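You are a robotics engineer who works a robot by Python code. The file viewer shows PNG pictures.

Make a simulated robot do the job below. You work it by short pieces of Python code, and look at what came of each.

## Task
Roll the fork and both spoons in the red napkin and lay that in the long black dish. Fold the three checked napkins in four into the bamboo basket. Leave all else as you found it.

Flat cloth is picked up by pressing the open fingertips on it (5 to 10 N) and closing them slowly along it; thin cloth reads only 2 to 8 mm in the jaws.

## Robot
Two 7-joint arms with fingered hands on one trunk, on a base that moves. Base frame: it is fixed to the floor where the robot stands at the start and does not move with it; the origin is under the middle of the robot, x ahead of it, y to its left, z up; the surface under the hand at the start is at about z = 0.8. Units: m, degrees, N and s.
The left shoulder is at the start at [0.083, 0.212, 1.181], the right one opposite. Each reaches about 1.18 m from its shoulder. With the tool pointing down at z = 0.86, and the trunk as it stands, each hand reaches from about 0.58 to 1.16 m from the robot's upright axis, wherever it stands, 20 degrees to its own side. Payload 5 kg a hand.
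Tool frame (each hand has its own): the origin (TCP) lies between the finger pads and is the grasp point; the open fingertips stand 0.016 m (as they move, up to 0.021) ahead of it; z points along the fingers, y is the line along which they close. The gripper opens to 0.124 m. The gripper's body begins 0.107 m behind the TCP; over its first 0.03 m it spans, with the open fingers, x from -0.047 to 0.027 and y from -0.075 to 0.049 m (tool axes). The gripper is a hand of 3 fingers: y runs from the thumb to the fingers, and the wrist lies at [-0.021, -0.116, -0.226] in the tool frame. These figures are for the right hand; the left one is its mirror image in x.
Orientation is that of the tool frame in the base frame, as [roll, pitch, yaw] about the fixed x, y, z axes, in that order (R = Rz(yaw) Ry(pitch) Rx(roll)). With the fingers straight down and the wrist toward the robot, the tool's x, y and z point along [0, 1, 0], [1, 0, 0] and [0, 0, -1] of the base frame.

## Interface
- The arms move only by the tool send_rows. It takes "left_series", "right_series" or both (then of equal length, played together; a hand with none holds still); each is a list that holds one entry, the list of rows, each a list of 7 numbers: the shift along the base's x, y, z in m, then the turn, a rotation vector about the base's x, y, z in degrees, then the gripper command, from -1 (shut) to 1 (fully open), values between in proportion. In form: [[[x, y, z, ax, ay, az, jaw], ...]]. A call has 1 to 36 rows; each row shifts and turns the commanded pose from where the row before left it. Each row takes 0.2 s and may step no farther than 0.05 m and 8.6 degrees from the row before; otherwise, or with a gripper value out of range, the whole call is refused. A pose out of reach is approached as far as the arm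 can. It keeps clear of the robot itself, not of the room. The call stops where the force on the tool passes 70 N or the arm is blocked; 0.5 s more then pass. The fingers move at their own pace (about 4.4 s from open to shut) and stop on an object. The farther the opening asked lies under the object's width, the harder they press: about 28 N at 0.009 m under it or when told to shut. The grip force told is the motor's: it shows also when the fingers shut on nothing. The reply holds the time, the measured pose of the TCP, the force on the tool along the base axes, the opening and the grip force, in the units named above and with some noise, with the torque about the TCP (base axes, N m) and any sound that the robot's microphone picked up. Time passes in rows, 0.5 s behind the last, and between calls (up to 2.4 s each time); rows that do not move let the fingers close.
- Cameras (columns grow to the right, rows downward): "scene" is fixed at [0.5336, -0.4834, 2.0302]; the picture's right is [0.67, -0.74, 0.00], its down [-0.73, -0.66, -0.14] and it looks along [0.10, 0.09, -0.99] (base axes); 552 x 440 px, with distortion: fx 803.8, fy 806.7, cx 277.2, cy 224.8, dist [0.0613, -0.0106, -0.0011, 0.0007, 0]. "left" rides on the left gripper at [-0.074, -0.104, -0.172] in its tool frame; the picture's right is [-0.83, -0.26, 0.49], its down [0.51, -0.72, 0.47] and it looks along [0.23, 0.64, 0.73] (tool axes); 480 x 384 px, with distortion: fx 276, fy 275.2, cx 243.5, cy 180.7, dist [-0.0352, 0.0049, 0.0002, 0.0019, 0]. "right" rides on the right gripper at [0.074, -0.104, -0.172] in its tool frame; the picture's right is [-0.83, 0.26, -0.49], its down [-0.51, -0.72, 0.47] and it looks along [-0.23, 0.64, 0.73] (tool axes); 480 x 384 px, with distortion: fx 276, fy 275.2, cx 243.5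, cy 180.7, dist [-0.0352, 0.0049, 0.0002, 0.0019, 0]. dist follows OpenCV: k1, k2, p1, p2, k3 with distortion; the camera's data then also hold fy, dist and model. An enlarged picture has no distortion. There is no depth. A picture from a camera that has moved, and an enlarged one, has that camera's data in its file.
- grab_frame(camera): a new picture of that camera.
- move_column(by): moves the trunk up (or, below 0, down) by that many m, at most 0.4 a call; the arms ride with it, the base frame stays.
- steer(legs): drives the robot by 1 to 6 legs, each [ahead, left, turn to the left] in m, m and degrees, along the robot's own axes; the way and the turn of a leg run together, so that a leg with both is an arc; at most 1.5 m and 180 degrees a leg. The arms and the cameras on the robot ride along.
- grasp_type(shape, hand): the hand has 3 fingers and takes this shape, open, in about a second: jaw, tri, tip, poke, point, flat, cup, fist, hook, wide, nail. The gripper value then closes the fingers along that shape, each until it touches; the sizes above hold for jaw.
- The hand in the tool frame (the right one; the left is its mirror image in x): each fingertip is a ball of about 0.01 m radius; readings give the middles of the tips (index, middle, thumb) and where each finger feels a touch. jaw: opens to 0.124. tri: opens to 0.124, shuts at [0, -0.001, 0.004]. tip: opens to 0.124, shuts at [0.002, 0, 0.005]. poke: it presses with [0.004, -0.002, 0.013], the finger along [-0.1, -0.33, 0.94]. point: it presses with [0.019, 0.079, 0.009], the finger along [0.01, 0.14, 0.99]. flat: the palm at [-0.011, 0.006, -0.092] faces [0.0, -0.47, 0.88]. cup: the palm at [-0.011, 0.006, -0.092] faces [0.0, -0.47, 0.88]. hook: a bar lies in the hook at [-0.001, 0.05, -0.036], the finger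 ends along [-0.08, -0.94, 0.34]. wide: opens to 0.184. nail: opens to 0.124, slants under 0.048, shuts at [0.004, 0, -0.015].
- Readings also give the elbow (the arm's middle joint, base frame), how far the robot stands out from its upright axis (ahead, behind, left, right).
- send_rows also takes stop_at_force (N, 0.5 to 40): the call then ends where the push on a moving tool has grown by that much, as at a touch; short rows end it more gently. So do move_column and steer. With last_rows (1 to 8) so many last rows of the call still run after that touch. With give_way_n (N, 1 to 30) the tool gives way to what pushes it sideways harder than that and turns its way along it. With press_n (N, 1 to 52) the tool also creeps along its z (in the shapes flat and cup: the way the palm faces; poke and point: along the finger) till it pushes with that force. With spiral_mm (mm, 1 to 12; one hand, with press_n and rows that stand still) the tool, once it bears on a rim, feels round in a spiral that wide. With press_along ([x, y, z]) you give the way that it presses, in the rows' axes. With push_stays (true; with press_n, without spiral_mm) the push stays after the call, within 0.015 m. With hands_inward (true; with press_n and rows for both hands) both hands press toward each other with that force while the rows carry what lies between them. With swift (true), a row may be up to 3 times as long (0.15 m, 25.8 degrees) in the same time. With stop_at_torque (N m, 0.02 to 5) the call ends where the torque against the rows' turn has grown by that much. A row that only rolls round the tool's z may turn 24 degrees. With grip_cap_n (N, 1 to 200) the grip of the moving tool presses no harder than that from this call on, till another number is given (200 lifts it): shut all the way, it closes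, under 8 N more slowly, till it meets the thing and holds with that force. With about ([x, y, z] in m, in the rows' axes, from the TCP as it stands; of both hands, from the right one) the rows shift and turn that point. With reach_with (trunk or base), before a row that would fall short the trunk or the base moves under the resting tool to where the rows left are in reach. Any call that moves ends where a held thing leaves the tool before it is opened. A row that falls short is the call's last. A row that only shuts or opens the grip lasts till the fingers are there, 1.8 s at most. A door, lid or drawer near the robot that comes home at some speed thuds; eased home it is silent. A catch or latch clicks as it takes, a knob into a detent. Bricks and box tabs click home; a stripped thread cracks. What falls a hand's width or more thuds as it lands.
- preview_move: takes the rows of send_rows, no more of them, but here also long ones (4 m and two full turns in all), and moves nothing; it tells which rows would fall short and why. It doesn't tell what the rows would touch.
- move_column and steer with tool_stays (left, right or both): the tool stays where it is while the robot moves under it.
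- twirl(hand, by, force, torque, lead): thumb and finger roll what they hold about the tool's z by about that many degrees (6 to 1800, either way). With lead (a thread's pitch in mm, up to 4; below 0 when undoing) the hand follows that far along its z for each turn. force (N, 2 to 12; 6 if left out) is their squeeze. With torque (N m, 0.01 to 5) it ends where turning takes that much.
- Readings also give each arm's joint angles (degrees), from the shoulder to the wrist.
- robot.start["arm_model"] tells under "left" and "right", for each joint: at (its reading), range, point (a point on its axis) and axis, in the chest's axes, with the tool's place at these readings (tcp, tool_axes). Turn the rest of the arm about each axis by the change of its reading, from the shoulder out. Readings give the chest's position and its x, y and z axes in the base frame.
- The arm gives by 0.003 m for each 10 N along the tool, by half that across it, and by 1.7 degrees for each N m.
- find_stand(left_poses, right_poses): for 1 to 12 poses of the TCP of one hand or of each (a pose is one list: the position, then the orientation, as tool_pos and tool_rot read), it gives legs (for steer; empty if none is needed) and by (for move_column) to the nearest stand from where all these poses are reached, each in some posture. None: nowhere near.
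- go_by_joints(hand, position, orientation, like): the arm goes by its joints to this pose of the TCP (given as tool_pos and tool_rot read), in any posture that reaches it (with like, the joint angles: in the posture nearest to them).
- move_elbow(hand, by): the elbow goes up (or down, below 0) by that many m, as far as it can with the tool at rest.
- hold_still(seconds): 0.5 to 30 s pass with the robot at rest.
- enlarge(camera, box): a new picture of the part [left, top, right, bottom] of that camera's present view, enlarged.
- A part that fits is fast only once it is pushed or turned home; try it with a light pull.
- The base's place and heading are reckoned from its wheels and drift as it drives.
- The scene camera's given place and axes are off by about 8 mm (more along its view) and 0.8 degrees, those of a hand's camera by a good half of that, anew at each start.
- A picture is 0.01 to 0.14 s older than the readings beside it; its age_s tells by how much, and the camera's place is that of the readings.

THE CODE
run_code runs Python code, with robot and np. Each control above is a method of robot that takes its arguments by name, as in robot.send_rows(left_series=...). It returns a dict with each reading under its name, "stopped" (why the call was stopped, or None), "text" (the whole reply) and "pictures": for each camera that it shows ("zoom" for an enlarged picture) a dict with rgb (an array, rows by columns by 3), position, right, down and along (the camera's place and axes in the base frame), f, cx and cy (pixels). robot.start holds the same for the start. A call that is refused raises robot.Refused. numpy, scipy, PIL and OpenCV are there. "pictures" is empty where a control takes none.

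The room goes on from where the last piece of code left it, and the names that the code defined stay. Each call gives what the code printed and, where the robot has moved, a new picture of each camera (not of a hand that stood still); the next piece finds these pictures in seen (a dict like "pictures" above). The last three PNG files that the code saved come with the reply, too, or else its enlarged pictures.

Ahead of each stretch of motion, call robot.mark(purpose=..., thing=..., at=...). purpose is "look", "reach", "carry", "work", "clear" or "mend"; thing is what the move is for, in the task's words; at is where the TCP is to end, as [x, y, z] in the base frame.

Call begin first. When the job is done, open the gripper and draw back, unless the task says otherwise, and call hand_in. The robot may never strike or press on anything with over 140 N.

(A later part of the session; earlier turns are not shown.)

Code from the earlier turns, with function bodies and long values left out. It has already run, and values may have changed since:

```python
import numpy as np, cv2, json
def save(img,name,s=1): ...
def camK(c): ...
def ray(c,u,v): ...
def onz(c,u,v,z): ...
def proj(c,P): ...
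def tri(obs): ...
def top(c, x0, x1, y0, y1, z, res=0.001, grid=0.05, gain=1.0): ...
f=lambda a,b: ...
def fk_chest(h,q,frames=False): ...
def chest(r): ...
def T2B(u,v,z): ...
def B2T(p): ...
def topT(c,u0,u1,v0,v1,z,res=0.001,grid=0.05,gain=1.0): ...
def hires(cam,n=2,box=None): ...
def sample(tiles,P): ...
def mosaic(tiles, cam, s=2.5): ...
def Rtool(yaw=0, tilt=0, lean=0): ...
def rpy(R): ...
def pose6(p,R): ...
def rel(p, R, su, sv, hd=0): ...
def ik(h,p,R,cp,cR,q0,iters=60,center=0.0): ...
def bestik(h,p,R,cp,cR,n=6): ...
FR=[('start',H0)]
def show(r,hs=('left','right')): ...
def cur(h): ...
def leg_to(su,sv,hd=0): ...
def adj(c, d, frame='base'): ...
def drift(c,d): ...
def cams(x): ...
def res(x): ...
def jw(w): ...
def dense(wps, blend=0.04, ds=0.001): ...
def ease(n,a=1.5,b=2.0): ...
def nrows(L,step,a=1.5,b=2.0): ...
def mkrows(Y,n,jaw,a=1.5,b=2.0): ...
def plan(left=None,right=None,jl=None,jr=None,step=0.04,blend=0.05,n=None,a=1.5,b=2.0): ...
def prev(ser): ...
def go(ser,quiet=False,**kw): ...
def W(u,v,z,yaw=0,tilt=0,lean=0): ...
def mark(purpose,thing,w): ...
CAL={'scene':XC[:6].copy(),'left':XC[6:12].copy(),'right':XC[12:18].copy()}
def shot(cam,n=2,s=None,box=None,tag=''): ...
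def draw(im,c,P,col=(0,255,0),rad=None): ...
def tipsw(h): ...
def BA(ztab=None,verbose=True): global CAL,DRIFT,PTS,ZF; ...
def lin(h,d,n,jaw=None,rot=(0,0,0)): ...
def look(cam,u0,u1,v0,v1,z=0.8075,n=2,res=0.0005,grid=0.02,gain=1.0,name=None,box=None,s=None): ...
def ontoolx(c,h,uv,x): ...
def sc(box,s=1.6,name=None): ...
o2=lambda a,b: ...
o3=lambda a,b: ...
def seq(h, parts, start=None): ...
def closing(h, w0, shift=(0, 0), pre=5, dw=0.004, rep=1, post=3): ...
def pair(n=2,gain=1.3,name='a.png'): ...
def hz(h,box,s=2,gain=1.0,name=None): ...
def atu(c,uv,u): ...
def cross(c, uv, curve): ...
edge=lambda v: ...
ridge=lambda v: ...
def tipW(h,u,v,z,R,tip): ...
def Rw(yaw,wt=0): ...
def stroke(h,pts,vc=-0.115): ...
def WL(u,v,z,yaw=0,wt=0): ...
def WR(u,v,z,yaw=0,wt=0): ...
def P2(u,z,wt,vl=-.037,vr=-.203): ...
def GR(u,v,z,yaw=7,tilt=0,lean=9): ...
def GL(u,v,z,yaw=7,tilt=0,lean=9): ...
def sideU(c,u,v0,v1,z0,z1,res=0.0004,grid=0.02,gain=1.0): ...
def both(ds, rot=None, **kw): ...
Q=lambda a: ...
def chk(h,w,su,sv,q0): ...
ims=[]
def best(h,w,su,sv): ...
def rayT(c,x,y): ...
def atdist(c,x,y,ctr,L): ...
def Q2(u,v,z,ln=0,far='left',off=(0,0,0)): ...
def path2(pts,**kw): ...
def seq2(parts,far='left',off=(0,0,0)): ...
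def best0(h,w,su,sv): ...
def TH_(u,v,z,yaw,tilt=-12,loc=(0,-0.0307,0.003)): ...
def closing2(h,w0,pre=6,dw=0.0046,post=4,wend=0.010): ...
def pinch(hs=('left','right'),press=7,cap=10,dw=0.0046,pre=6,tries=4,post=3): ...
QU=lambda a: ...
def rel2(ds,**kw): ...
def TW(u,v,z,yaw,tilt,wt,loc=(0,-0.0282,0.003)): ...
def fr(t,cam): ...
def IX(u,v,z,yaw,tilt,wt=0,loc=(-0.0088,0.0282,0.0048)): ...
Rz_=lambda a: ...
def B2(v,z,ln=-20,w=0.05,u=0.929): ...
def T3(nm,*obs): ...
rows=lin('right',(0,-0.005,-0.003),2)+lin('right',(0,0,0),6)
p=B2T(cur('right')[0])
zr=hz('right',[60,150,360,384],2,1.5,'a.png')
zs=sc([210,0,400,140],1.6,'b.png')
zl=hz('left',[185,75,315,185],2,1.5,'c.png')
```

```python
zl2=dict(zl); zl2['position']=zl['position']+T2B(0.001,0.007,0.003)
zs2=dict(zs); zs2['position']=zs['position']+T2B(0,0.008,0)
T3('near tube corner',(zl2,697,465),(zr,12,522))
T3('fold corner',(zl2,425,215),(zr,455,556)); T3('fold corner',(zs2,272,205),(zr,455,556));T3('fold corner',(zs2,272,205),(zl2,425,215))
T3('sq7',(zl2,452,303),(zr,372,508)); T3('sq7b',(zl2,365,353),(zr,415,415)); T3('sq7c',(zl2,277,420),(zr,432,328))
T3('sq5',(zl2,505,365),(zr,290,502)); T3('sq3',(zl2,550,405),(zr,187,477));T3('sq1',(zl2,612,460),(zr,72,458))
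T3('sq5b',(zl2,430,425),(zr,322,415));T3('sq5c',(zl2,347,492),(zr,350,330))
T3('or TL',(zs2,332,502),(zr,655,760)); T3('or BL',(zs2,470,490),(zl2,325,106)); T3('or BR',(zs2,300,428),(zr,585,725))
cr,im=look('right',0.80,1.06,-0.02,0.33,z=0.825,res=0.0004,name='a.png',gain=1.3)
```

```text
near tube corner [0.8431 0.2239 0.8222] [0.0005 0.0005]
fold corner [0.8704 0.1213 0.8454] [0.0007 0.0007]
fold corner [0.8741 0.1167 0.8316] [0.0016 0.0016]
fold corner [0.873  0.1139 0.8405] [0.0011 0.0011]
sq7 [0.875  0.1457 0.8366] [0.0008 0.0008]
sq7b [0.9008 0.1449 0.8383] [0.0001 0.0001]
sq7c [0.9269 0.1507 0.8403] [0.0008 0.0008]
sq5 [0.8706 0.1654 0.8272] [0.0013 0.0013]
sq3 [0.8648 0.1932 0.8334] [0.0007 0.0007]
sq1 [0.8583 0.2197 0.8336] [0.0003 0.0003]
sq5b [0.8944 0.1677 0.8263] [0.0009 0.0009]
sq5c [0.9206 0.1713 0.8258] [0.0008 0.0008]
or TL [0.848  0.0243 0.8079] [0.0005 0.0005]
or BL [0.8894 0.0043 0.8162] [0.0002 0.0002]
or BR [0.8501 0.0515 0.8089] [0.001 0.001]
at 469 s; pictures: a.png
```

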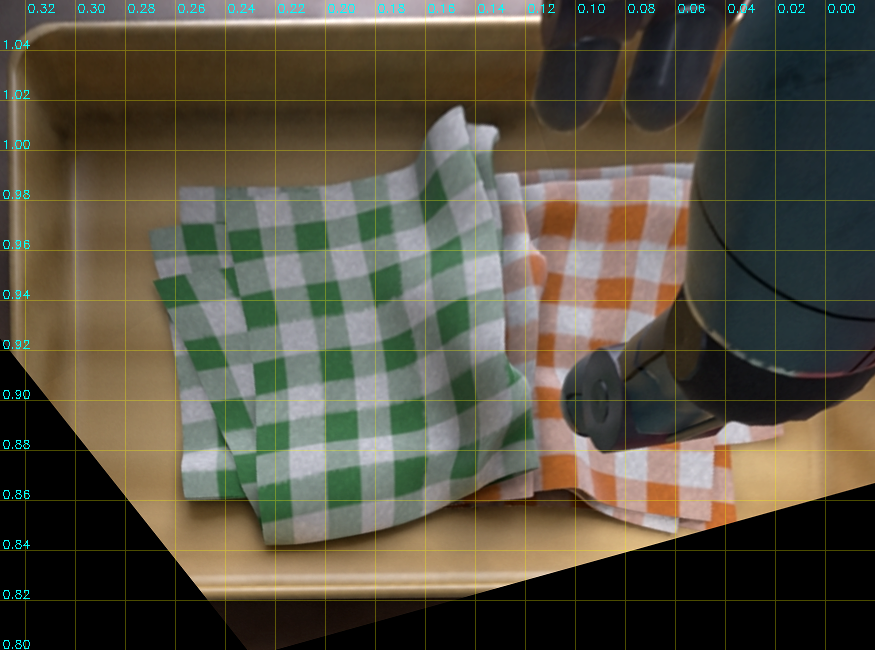

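```python
cs,im=look('scene',0.81,1.05,-0.04,0.17,z=0.812,res=0.00025,box=[240,0,420,145],n=2,gain=1.2)
cs['position']=cs['position']+T2B(0,0.008,0)
save(topT(cs,0.81,1.05,-0.04,0.17,0.813,res=0.00025,grid=0.02,gain=1.2),'a.png')
def THL(u,v,z,yaw=8,tilt=-14,lean=-12,loc=(0,-0.0455,0.003)):
    R=Rtool(yaw,tilt,lean); return (T2B(u,v,z)-R@np.array(loc),R)
ser=plan(None,[THL(0.895,0.05,0.89),THL(0.899,0.018,0.855),THL(0.899,0.017,0.834)],jr=jw(0.07),step=0.03,blend=0.03)
r=prev(ser)
w=THL(0.899,0.017,0.823); print([B2T(w[0]+w[1]@np.array(t)).round(3) for t in ([0.009,0.0455,0.004],[-0.016,0.0455,0.004],[0,-0.075,-0.022],[-0.03,0.078,-0.022])])
```

```text
preview [8] every row is in reach
right fingertips at the last pose, as now bent (base frame): [[0.936, -0.292, 0.851], [0.93, -0.315, 0.856], [0.859, -0.284, 0.835]]
[array([0.986, 0.038, 0.842]), array([0.988, 0.014, 0.847]), array([0.864, 0.017, 0.84 ]), array([1.014, 0.009, 0.883])]
at 469 s; pictures: scene, a.png
```

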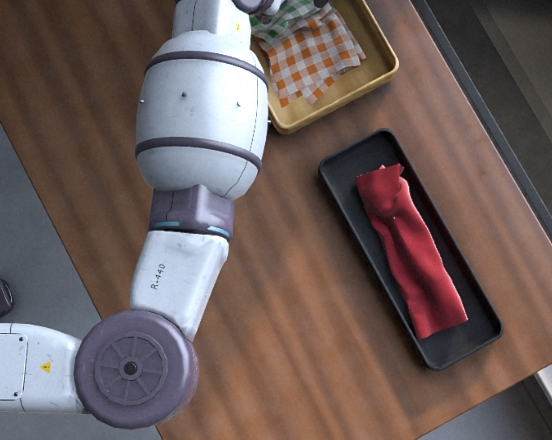

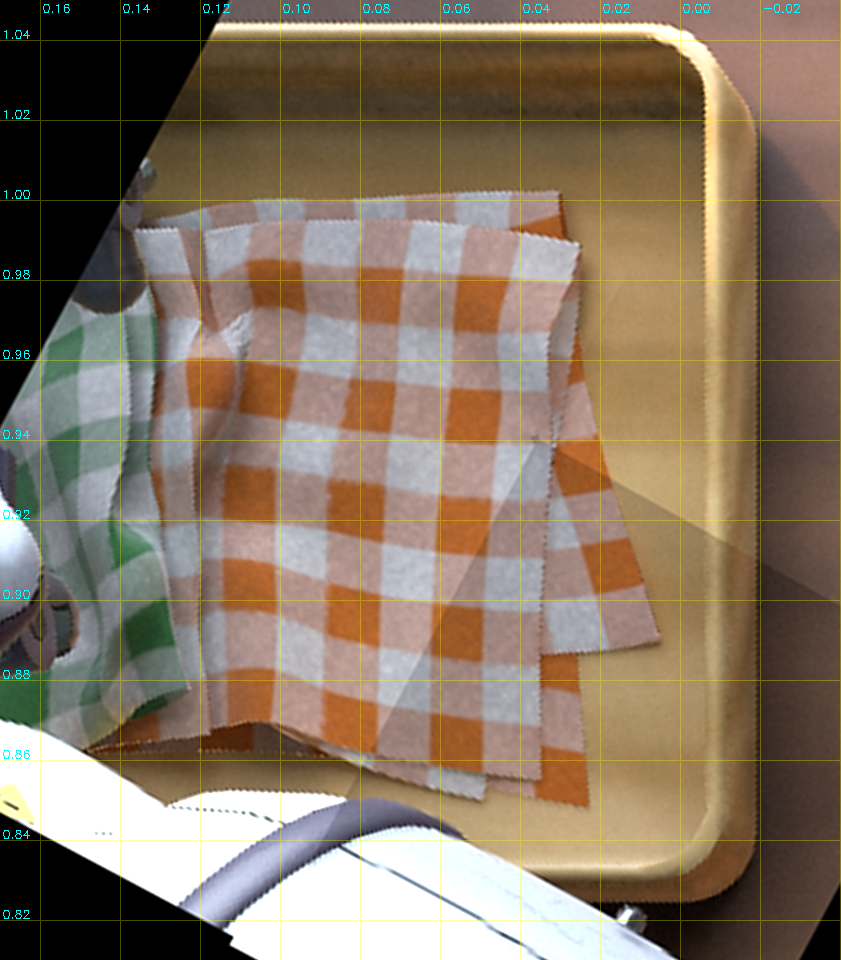

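```python
mark('work','orange checked napkin',THL(0.873,0.023,0.823))
r=go(ser)
r=go({'right_series':[lin('right',(0,0,-0.014),5)]},stop_at_force=2.5)
print([B2T(t).round(4) for t in tipsw('right')])
zs=sc([240,20,400,145],1.6,'a.png'); zr=hz('right',[130,230,330,384],2,1.2,'b.png')
```

```text
t 471.4 stopped: None base [0.1076, 0.1889, -19.2] chest [0.1693, 0.1652, 1.1893]
  right T [0.9414 0.0236 0.8483] yaw 7.9 z [ 0.26 -0.17 -0.95] F [-0.3  1.1  0.4] w 0.0685 gf 0.0 q [ 118   43 -102   97   32  -57   67] el [ 0.49 -0.3   1.15]
  | right joints allow a turn about the tool's z of: [130.0, -40.0]
  wall 2 s
t 473.1 stopped: stopped in row 5 (right hand): the force on the tool changed by as much as was asked; the commanded pose now lies on the row's line, as far along as the tool got base [0.1076, 0.1889, -19.2] chest [0.1692, 0.1653, 1.1893]
  right T [0.9417 0.0231 0.837 ] yaw 7.8 z [ 0.26 -0.18 -0.95] F [-0.2  1.3  0.9] w 0.0685 gf 0.0 q [ 117   43 -102   96   31  -56   68] el [ 0.5  -0.3   1.14]
  | right_touch: [-, -, [0.0049, -0.0528, 0.0155]]
  | right joints allow a turn about the tool's z of: [130.0, -40.0]
  | stopped in row 5 (right hand): the force on the tool changed by as much as was asked; the commanded pose now lies on the row's line, as far along as the tool got
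  wall 5 s
[array([0.985 , 0.0362, 0.8411]), array([0.9875, 0.0121, 0.846 ]), array([0.8986, 0.0167, 0.8229])]
at 473 s; pictures: scene, right, a.png, b.png
```

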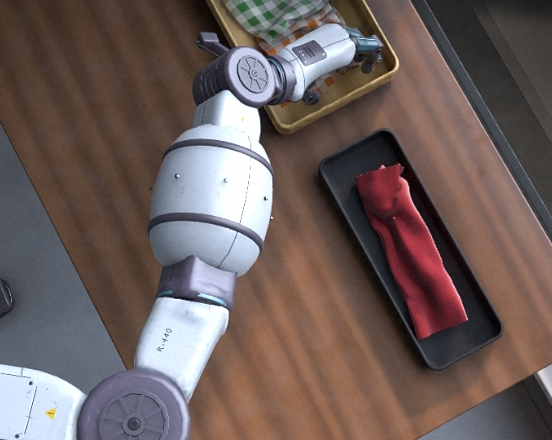

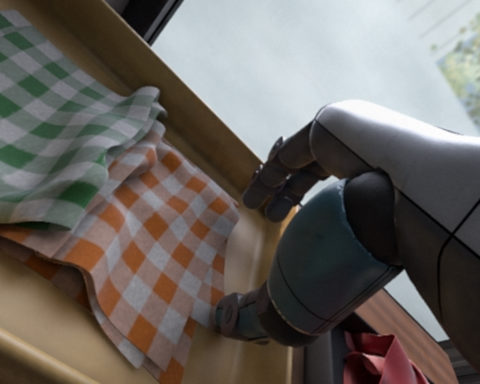

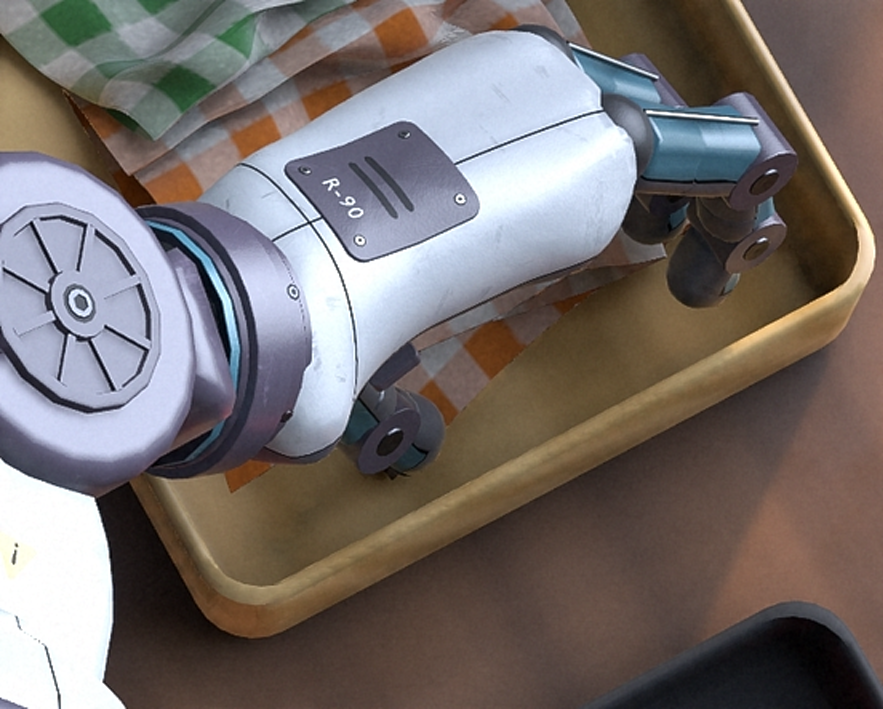

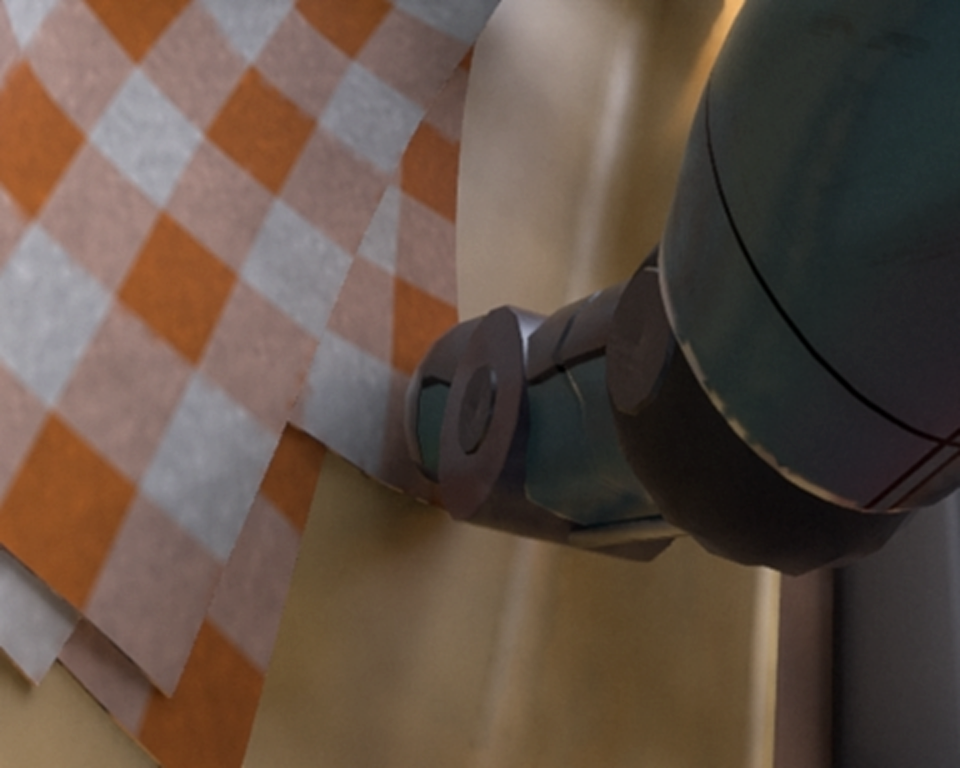

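```python
rows=lin('right',(0,0,0),2)+lin('right',(-0.026,0.008,0),7)
r=go({'right_series':[rows]},press_n=3,press_along=[0,0,-1])
zs=sc([240,20,400,145],1.6,'a.png'); zr=hz('right',[130,230,330,384],2,1.2,'b.png')
```

```text
t 475.4 stopped: None base [0.1076, 0.1889, -19.2] chest [0.1691, 0.1654, 1.1893]
  right T [0.9166 0.0315 0.8366] yaw 7.9 z [ 0.26 -0.18 -0.95] F [2.3 0.5 4.5] w 0.0717 gf 0.0 q [ 116   44 -102  100   30  -59   69] el [ 0.49 -0.31  1.14]
  | right_touch: [-, -, [0.0045, -0.0535, 0.0161]]
  | right joints allow a turn about the tool's z of: [120.0, -50.0]
  wall 8 s
at 475 s; pictures: scene, right, a.png, b.png
```

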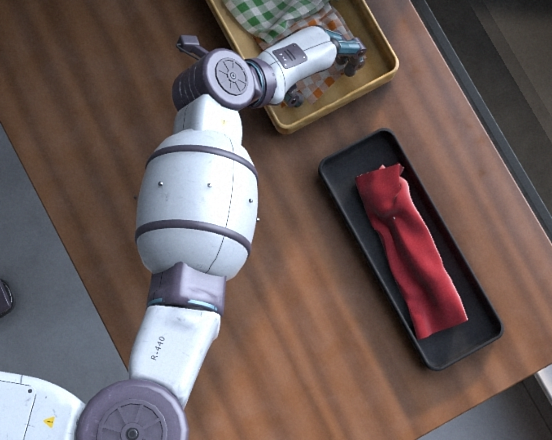

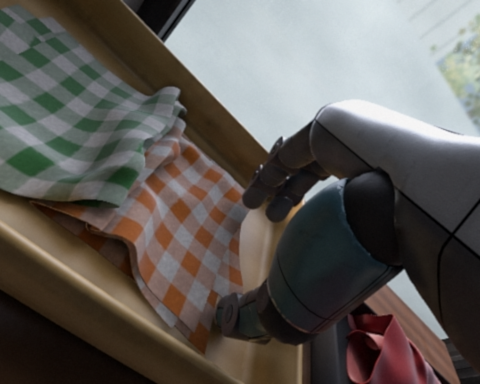

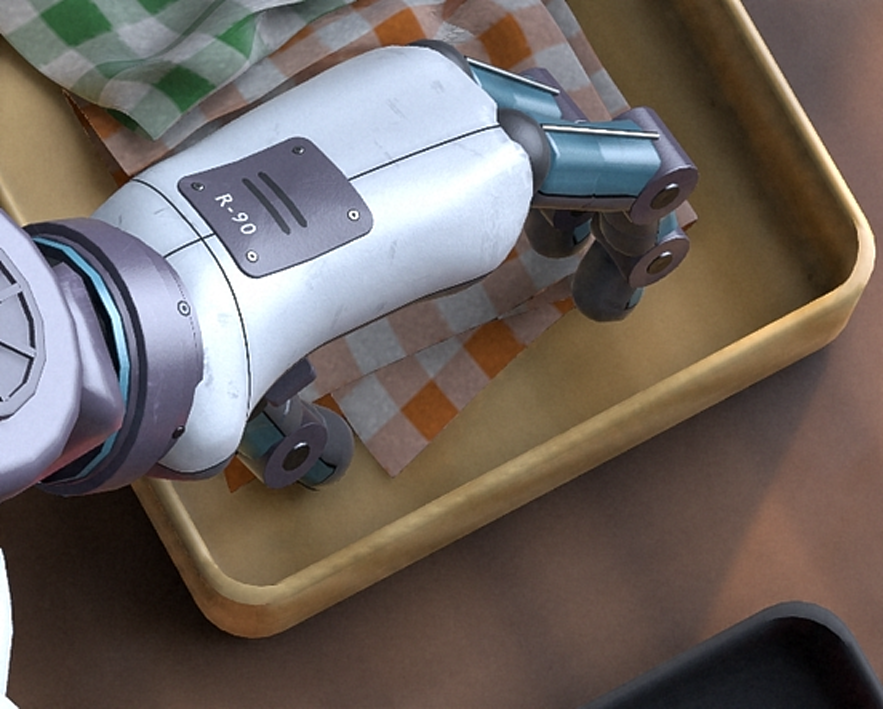

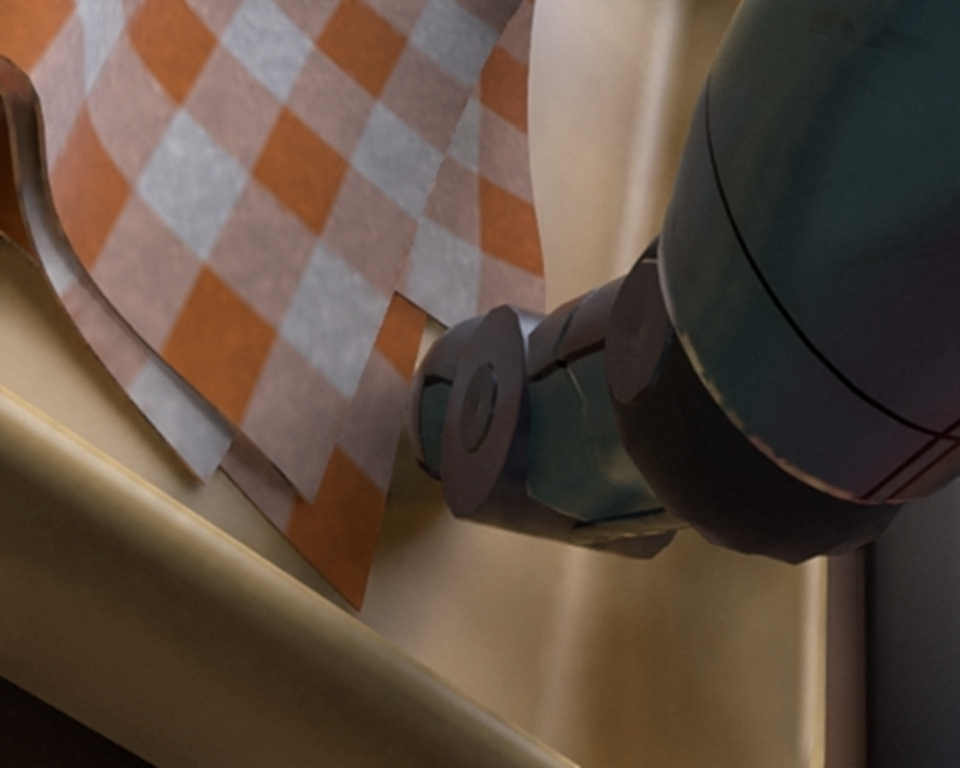

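```python
p,R=cur('right'); t=B2T(tipsw('right')[2]); print(t)
d=np.array([0.870,0.066,0.8335])-t
ser=plan(None,[(p+T2B(0,0.002,0.018),R),(p+T2B(d[0],d[1],0.022),R),(p+T2B(*d),R)],step=0.014,blend=0.012,a=1,b=1)
mark('work','orange checked napkin',p+T2B(d[0]+0.005,d[1]-0.017,0.003))
r=go(ser)
rows=lin('right',(0,0,-0.005),2)+lin('right',(0,0,0),3)+lin('right',(0.005,-0.017,0),5)
r=go({'right_series':[rows]},press_n=3,press_along=[0,0,-1])
print([B2T(t).round(4) for t in tipsw('right')])
zs=sc([240,20,400,145],1.6,'a.png'); zr=hz('right',[60,170,330,384],2,1.2,'b.png')
```

```text
[0.87426079 0.02377389 0.82198767]
t 477.0 stopped: None base [0.1076, 0.1889, -19.2] chest [0.1697, 0.1652, 1.1887]
  right T [0.9121 0.0737 0.8468] yaw 7.8 z [ 0.26 -0.18 -0.95] F [-0.3  0.9  0.4] w 0.0698 gf 0.1 q [ 117   40 -101  101   30  -63   71] el [ 0.51 -0.28  1.14]
  | right joints allow a turn about the tool's z of: [120.0, -210.0]
  wall 3 s
t 479.4 stopped: None base [0.1076, 0.1889, -19.2] chest [0.1692, 0.1657, 1.1888]
  right T [0.9164 0.0573 0.8373] yaw 7.8 z [ 0.25 -0.18 -0.95] F [-0.7  2.7  4.7] w 0.0704 gf 0.1 q [ 116   42 -101  100   30  -61   70] el [ 0.5  -0.29  1.14]
  | right joints allow a turn about the tool's z of: [120.0, -50.0]
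  wall 15 s
[array([0.9597, 0.0704, 0.8412]), array([0.9622, 0.0463, 0.8461]), array([0.8748, 0.0522, 0.8225])]
at 479 s; pictures: scene, right, a.png, b.png
```

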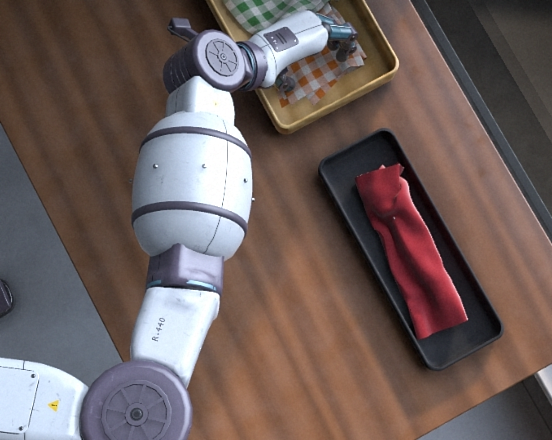

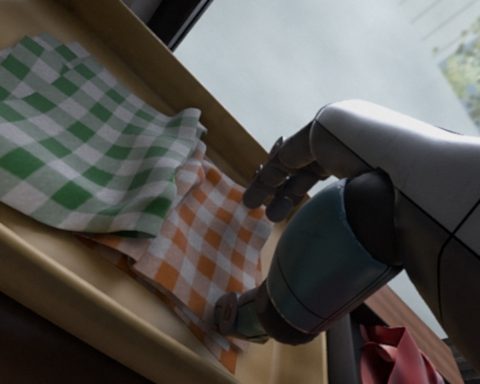

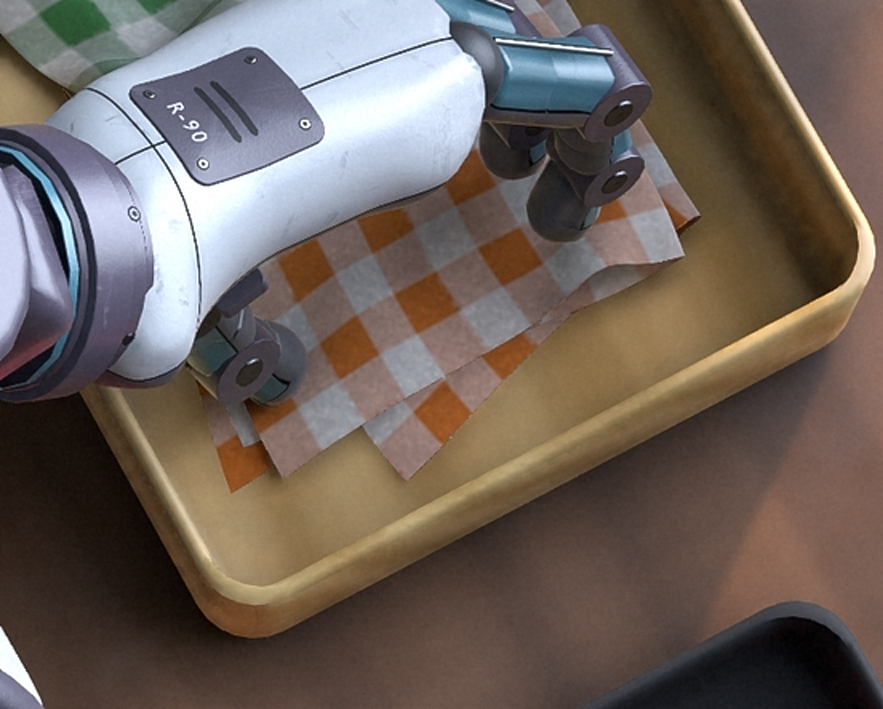

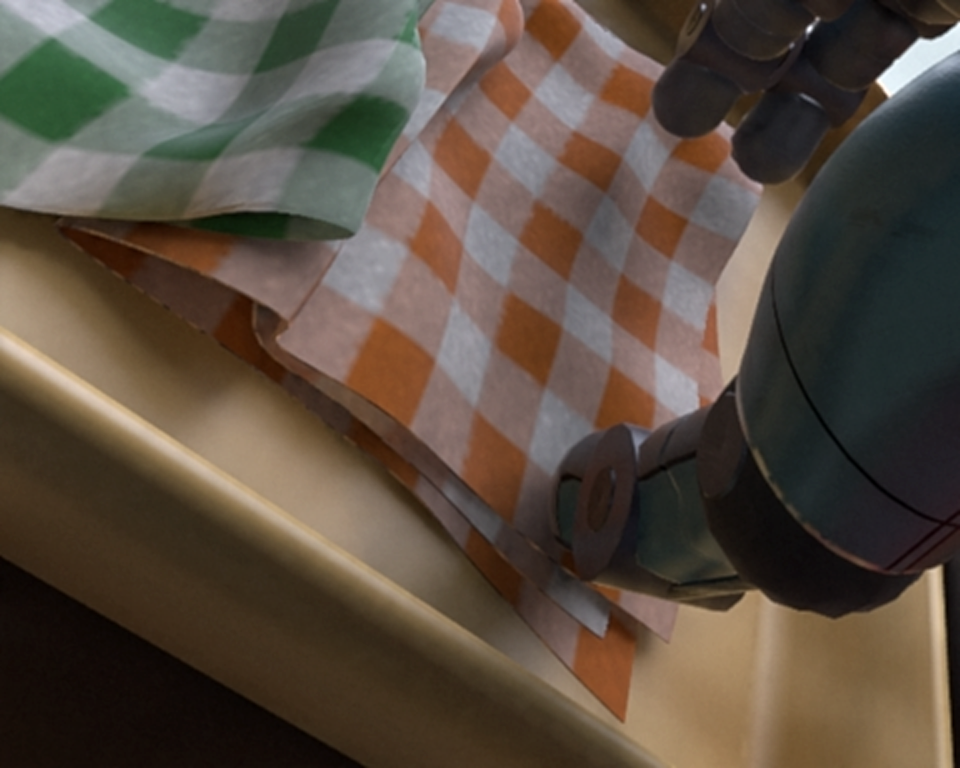

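```python
P0=T2B(0.94,0.55,0.82); cand=[]
for i,(tag,ps,r_) in enumerate(FR):
    for cam,m in ps.items():
        if cam not in ('left','right'): continue
        try: c=adj(m,CAL[cam],'cam')
        except Exception as e: continue
        d=P0-c['position']
        if d@c['along']<=0: continue
        uv=proj(c,P0); Hh,Ww=c['rgb'].shape[:2]
        if 0.05*Ww<uv[0]<0.95*Ww and 0.05*Hh<uv[1]<0.95*Hh:
            cand.append((np.linalg.norm(d)/c['f']*1000,i,cam,r_['time_s'],B2T(c['position']).round(2),np.round(uv/[Ww,Hh],2),c))
cand.sort(key=lambda x:x[0])
for x in cand[:14]: print(round(x[0],2),*x[1:6])
ims=[topT(x[6],0.85,1.04,0.43,0.67,0.825,res=0.0005,gain=1.4) for x in cand[:6]]
while len(ims)<6: ims.append(ims[0]*0)
save(np.vstack([np.hstack(ims[:3]),np.hstack(ims[3:6])]),'a.png')
```

```text
Traceback (most recent call last):
  File "code185", line 2, in <module>
    for i,(tag,ps,r_) in enumerate(FR):
          ^^^^^^^^^^^
ValueError: not enough values to unpack (expected 3, got 2)
at 479 s; pictures: none, as the robot has not moved
```

```python
cand=[]
for i,f_ in enumerate(FR):
    ps=f_[1]; ts=f_[2]['time_s'] if len(f_)>2 else f_[0]
    for cam,m in ps.items():
        if cam not in ('left','right'): continue
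        try: c=adj(m,CAL[cam],'cam')
        except Exception as e: continue
        d=P0-c['position']
        if d@c['along']<=0: continue
        uv=proj(c,P0); Hh,Ww=c['rgb'].shape[:2]
        if 0.05*Ww<uv[0]<0.95*Ww and 0.05*Hh<uv[1]<0.95*Hh:
            cand.append((np.linalg.norm(d)/c['f']*1000,i,cam,ts,B2T(c['position']).round(2),np.round(uv/[Ww,Hh],2),c))
cand.sort(key=lambda x:x[0])
for x in cand[:14]: print(round(x[0],2),*x[1:6])
ims=[topT(x[6],0.85,1.04,0.43,0.67,0.825,res=0.0005,gain=1.4) for x in cand[:6]]
while len(ims)<6: ims.append(ims[0]*0)
save(np.vstack([np.hstack(ims[:3]),np.hstack(ims[3:6])]),'a.png')
```

```text
0.52 137 left 360.4 [0.6  0.76 1.  ] [0.15 0.78]
0.53 133 left 353.2 [0.72 0.56 1.01] [0.53 0.11]
0.54 134 right 353.2 [0.72 0.5  1.02] [0.4  0.06]
0.54 127 left 344.2 [0.52 0.56 0.98] [0.47 0.06]
0.55 138 right 360.4 [0.6 0.3 1. ] [0.84 0.72]
0.56 129 left 346.5 [0.52 0.56 1.01] [0.49 0.1 ]
0.6 144 right 380.2 [0.68 0.44 0.99] [0.87 0.83]
0.66 92 left 264.7 [0.53 0.23 0.98] [0.15 0.38]
0.66 90 left 257.9 [0.53 0.23 0.98] [0.15 0.38]
0.66 94 left 266.0 [0.53 0.23 1.  ] [0.16 0.4 ]
0.72 135 left 357.0 [0.66 0.56 1.1 ] [0.56 0.2 ]
0.72 136 right 357.0 [0.66 0.5  1.1 ] [0.39 0.16]
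0.8 146 right 384.1 [0.68 0.44 1.16] [0.63 0.86]
0.81 139 left 364.7 [0.57 0.76 0.97] [0.07 0.77]
at 479 s; pictures: a.png
```

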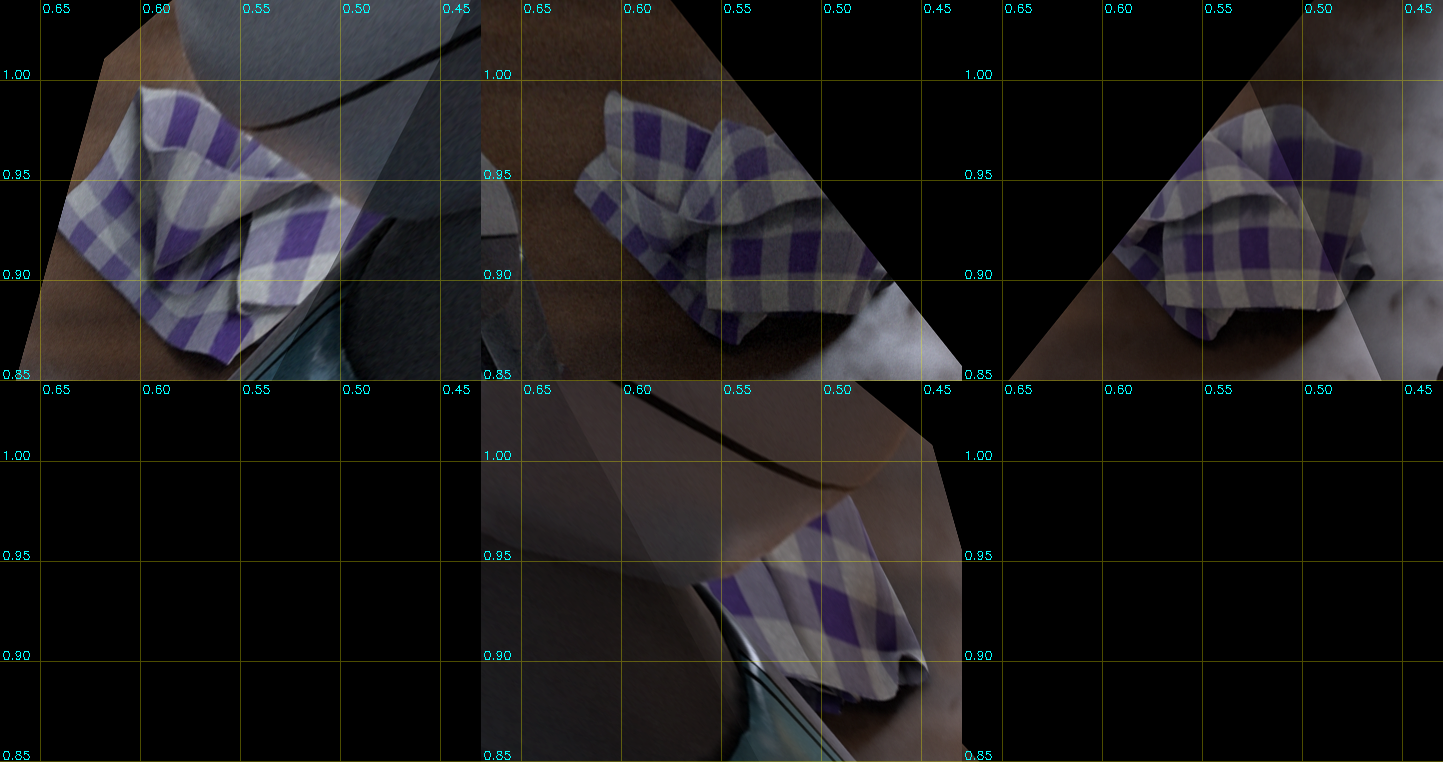

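```python
p,R=cur('right')
ser=plan([W(0.915,0.555,0.95,-90)],[(p+T2B(0,0.004,0.05),R),W(0.88,0.12,0.96,10,-5),W(0.74,0.30,0.98,40)],jl=jw(0.05),jr=jw(0.05),step=0.04,blend=0.06)
r=prev(ser)
if 'every row is in reach' in r['text']:
    mark('reach','purple checked napkin',T2B(0.90,0.55,0.84))
    r=go(ser)
    cl,im=look('left',0.84,1.04,0.43,0.67,z=0.825,res=0.0004,gain=1.5); cr,im2=look('right',0.84,1.04,0.43,0.67,z=0.828,res=0.0004,gain=1.5)
    save(np.hstack([im,im2]),'a.png'); save(np.clip(cl['rgb']*1.5,0,255),'b.png'); save(np.clip(cr['rgb']*1.5,0,255),'c.png')
```

```text
preview [12, 12] every row is in reach
left fingertips at the last pose, as now bent (base frame): [[1.029, 0.19, 0.945], [1.051, 0.181, 0.945], [1.061, 0.253, 0.946]]
right fingertips at the last pose, as now bent (base frame): [[0.836, 0.059, 0.974], [0.846, 0.037, 0.974], [0.756, 0.021, 0.974]]
t 482.3 stopped: None base [0.1076, 0.1889, -19.2] chest [0.1697, 0.1655, 1.1893]
  left T [0.9158 0.555  0.9495] yaw -89.9 z [ 0.  0. -1.] F [-0.1 -0.1  0.4] w 0.0486 gf 0.0 q [107  40 -58  54 104 -94 -76] el [0.5  0.71 1.1 ]
  right T [0.7397 0.2992 0.9776] yaw 40.1 z [ 0.01 -0.   -1.  ] F [-0.2 -0.2 -0.1] w 0.0506 gf 0.0 q [126  32 -92 111  67 -61  46] el [ 0.55 -0.22  1.21]
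  | left joints allow a turn about the tool's z of: [40.0, -250.0]
  | right joints allow a turn about the tool's z of: [140.0, -200.0]
  wall 5 s
at 482 s; pictures: scene, right, left, a.png, b.png, c.png
```

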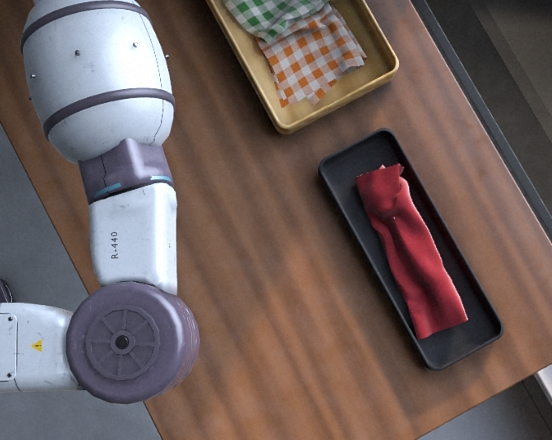

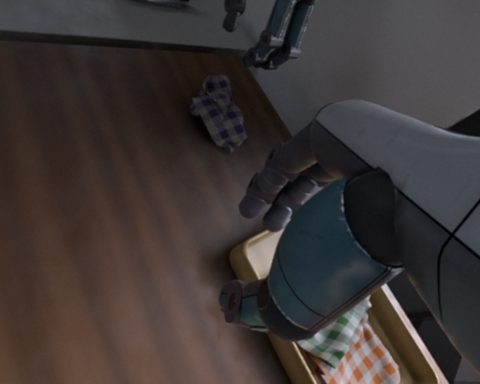

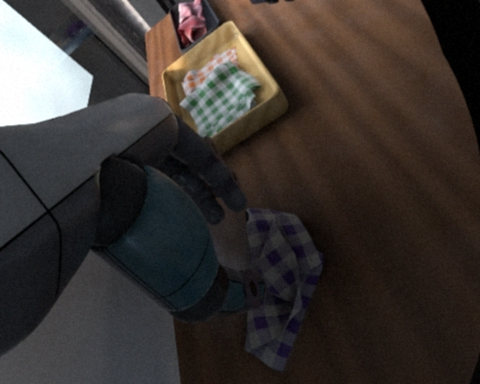

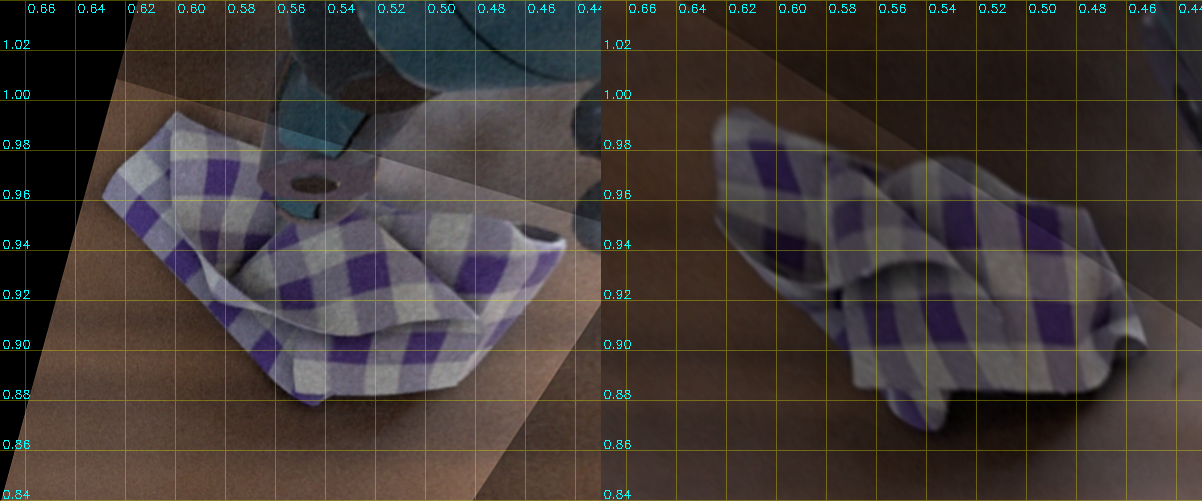

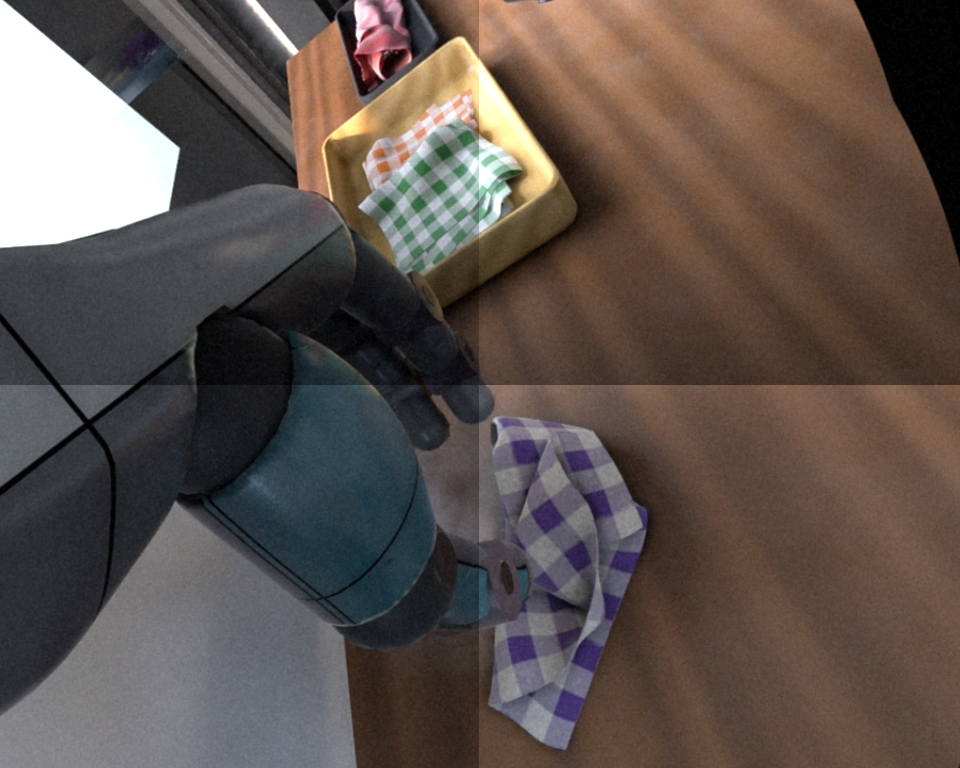

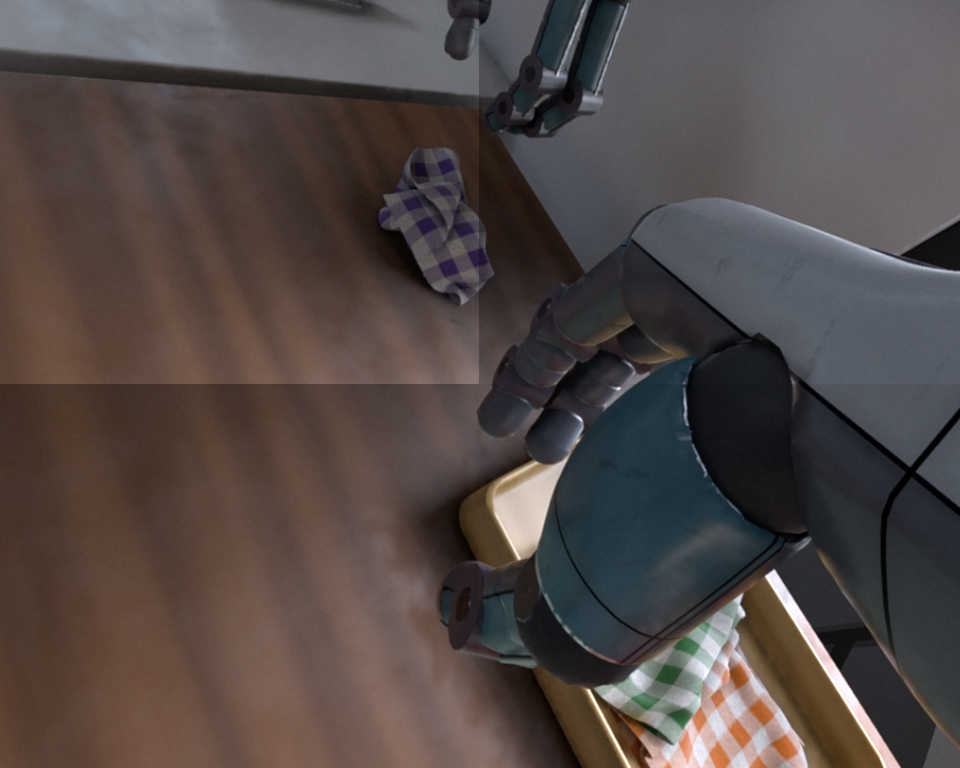

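```python
def hzs(h,box,k=3,s=2,gain=1.0,name=None):
    zs_=[robot.enlarge(camera=h,box=box)['pictures']['zoom'] for _ in range(k)]
    z=dict(zs_[0]); z['rgb']=np.mean([q['rgb'].astype(np.float32) for q in zs_],0)
    z=adj(z,CAL[h],'cam')
    z['rgb']=np.clip(cv2.resize(z['rgb'],None,fx=s,fy=s,interpolation=cv2.INTER_CUBIC)*gain,0,255).astype(np.uint8); z['f']*=s; z['cx']=(z['cx']+.5)*s-.5; z['cy']=(z['cy']+.5)*s-.5
    if name: save(z['rgb'],name)
    return z
zl=hzs('left',[215,195,355,384],gain=2.0,name='a.png'); zr=hzs('right',[165,65,275,160],gain=2.4,name='b.png'); zl3=hzs('left',[270,215,350,295],gain=2.0,name='c.png')
```

```text
at 482 s; pictures: a.png, b.png, c.png
```

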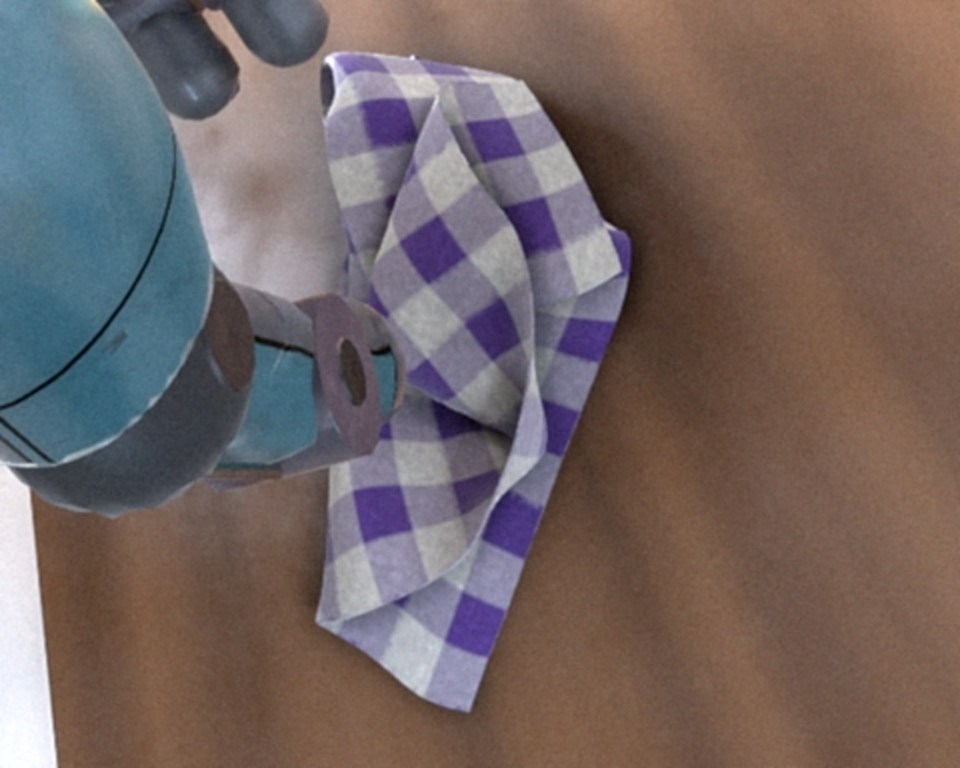

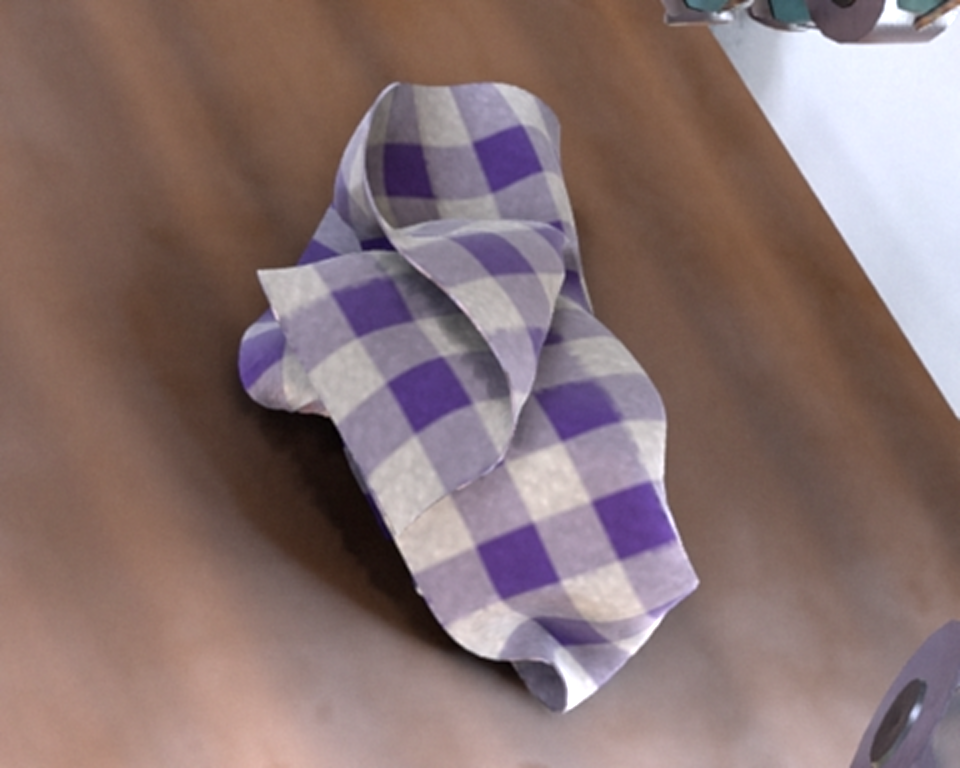

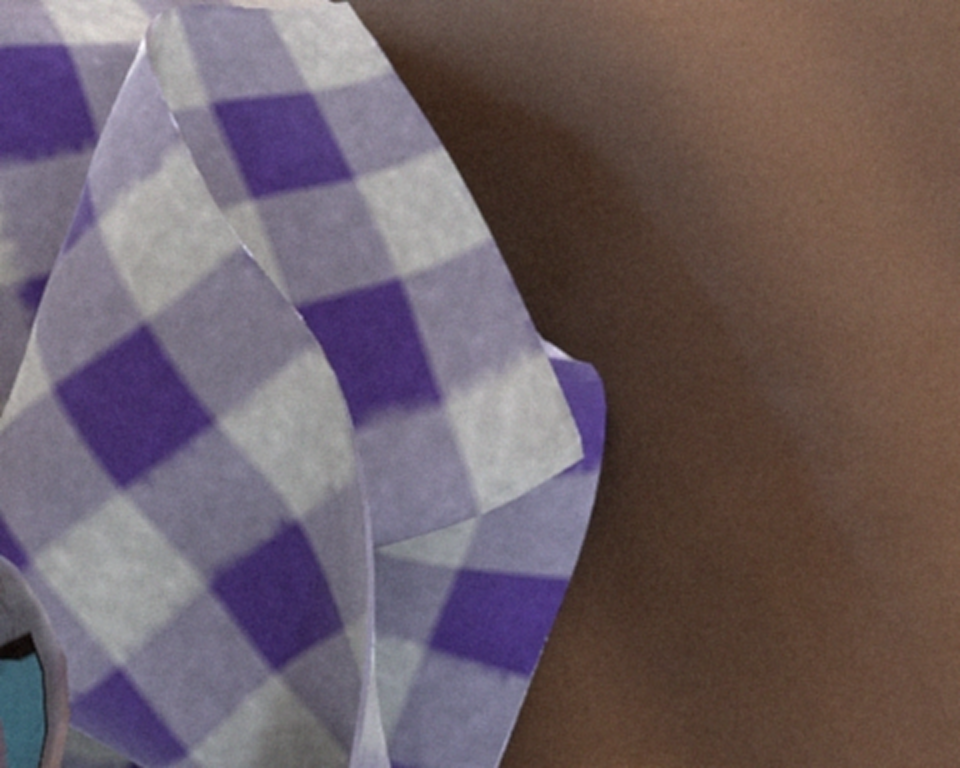

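```python
zr2=dict(zr); zr2['position']=zr['position']+T2B(-0.001,-0.007,-0.003)
A=T3('corner',(zl,620,272),(zr2,259,270))
T3('white c',(zl,592,260),(zr2,297,290)); T3('purple1',(zl,532,228),(zr2,372,305)); T3('white2',(zl,555,168),(zr2,348,375)); T3('purple2',(zl,490,140),(zr2,428,395))
T3('crease end',(zl,524,82),(zr2,397,540)); T3('flap tip',(zl,440,88),(zr2,510,455))
T3('upper white',(zl,503,262),(zr2,490,300)); T3('upper purple',(zl,497,330),(zr2,495,252));T3('upper edge',(zl,535,365),(zr2,392,240))
T3('low curl',(zl,625,250),(zr2,250,365)); T3('low purple',(zl,585,338),(zr2,315,252))
T3('right tip',(zl,330,55),(zr2,565,710)); T3('right tip2',(zl,330,55),(zr2,698,582))
T3('far',(zl,383,512),(zr2,505,158)); T3('far2',(zl,478,495),(zr2,408,170))
for z in (0.803,0.81): print(B2T(onz(zl,470,712,z)).round(3),B2T(onz(zl,318,622,z)).round(3),B2T(onz(zl,476,625,z)).round(3),B2T(onz(zl,512,525,z)).round(3))
```

```text
corner [0.8816 0.5553 0.8316] [0.0016 0.0016]
white c [0.8872 0.5493 0.8322] [0.0011 0.0011]
purple1 [0.8967 0.5378 0.8403] [0.0013 0.0013]
white2 [0.8851 0.5236 0.8361] [0.0013 0.0013]
purple2 [0.8964 0.5115 0.8434] [0.0023 0.0023]
crease end [0.8845 0.4897 0.8255] [0.0013 0.0013]
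flap tip [0.9033 0.4917 0.8482] [0.0018 0.0018]
upper white [0.9152 0.5375 0.8424] [0.0079 0.0079]
upper purple [0.9246 0.5519 0.8409] [0.0087 0.0087]
upper edge [0.9161 0.5644 0.8303] [0.0028 0.0028]
low curl [0.8806 0.5444 0.8147] [0.0012 0.0012]
low purple [0.8997 0.564  0.8272] [0.0005 0.0005]
right tip [0.9306 0.4482 0.8144] [0.0157 0.0157]
right tip2 [0.935  0.4581 0.8442] [0.0002 0.0002]
far [0.9637 0.5849 0.8334] [0.0013 0.0013]
far2 [0.9406 0.5883 0.8258] [0.001 0.001]
[0.97  0.628 0.803] [1.007 0.596 0.803] [0.961 0.611 0.803] [0.943 0.593 0.803]
[0.967 0.628 0.81 ] [1.003 0.597 0.81 ] [0.959 0.612 0.81 ] [0.941 0.594 0.81 ]
at 482 s; pictures: none, as the robot has not moved
```

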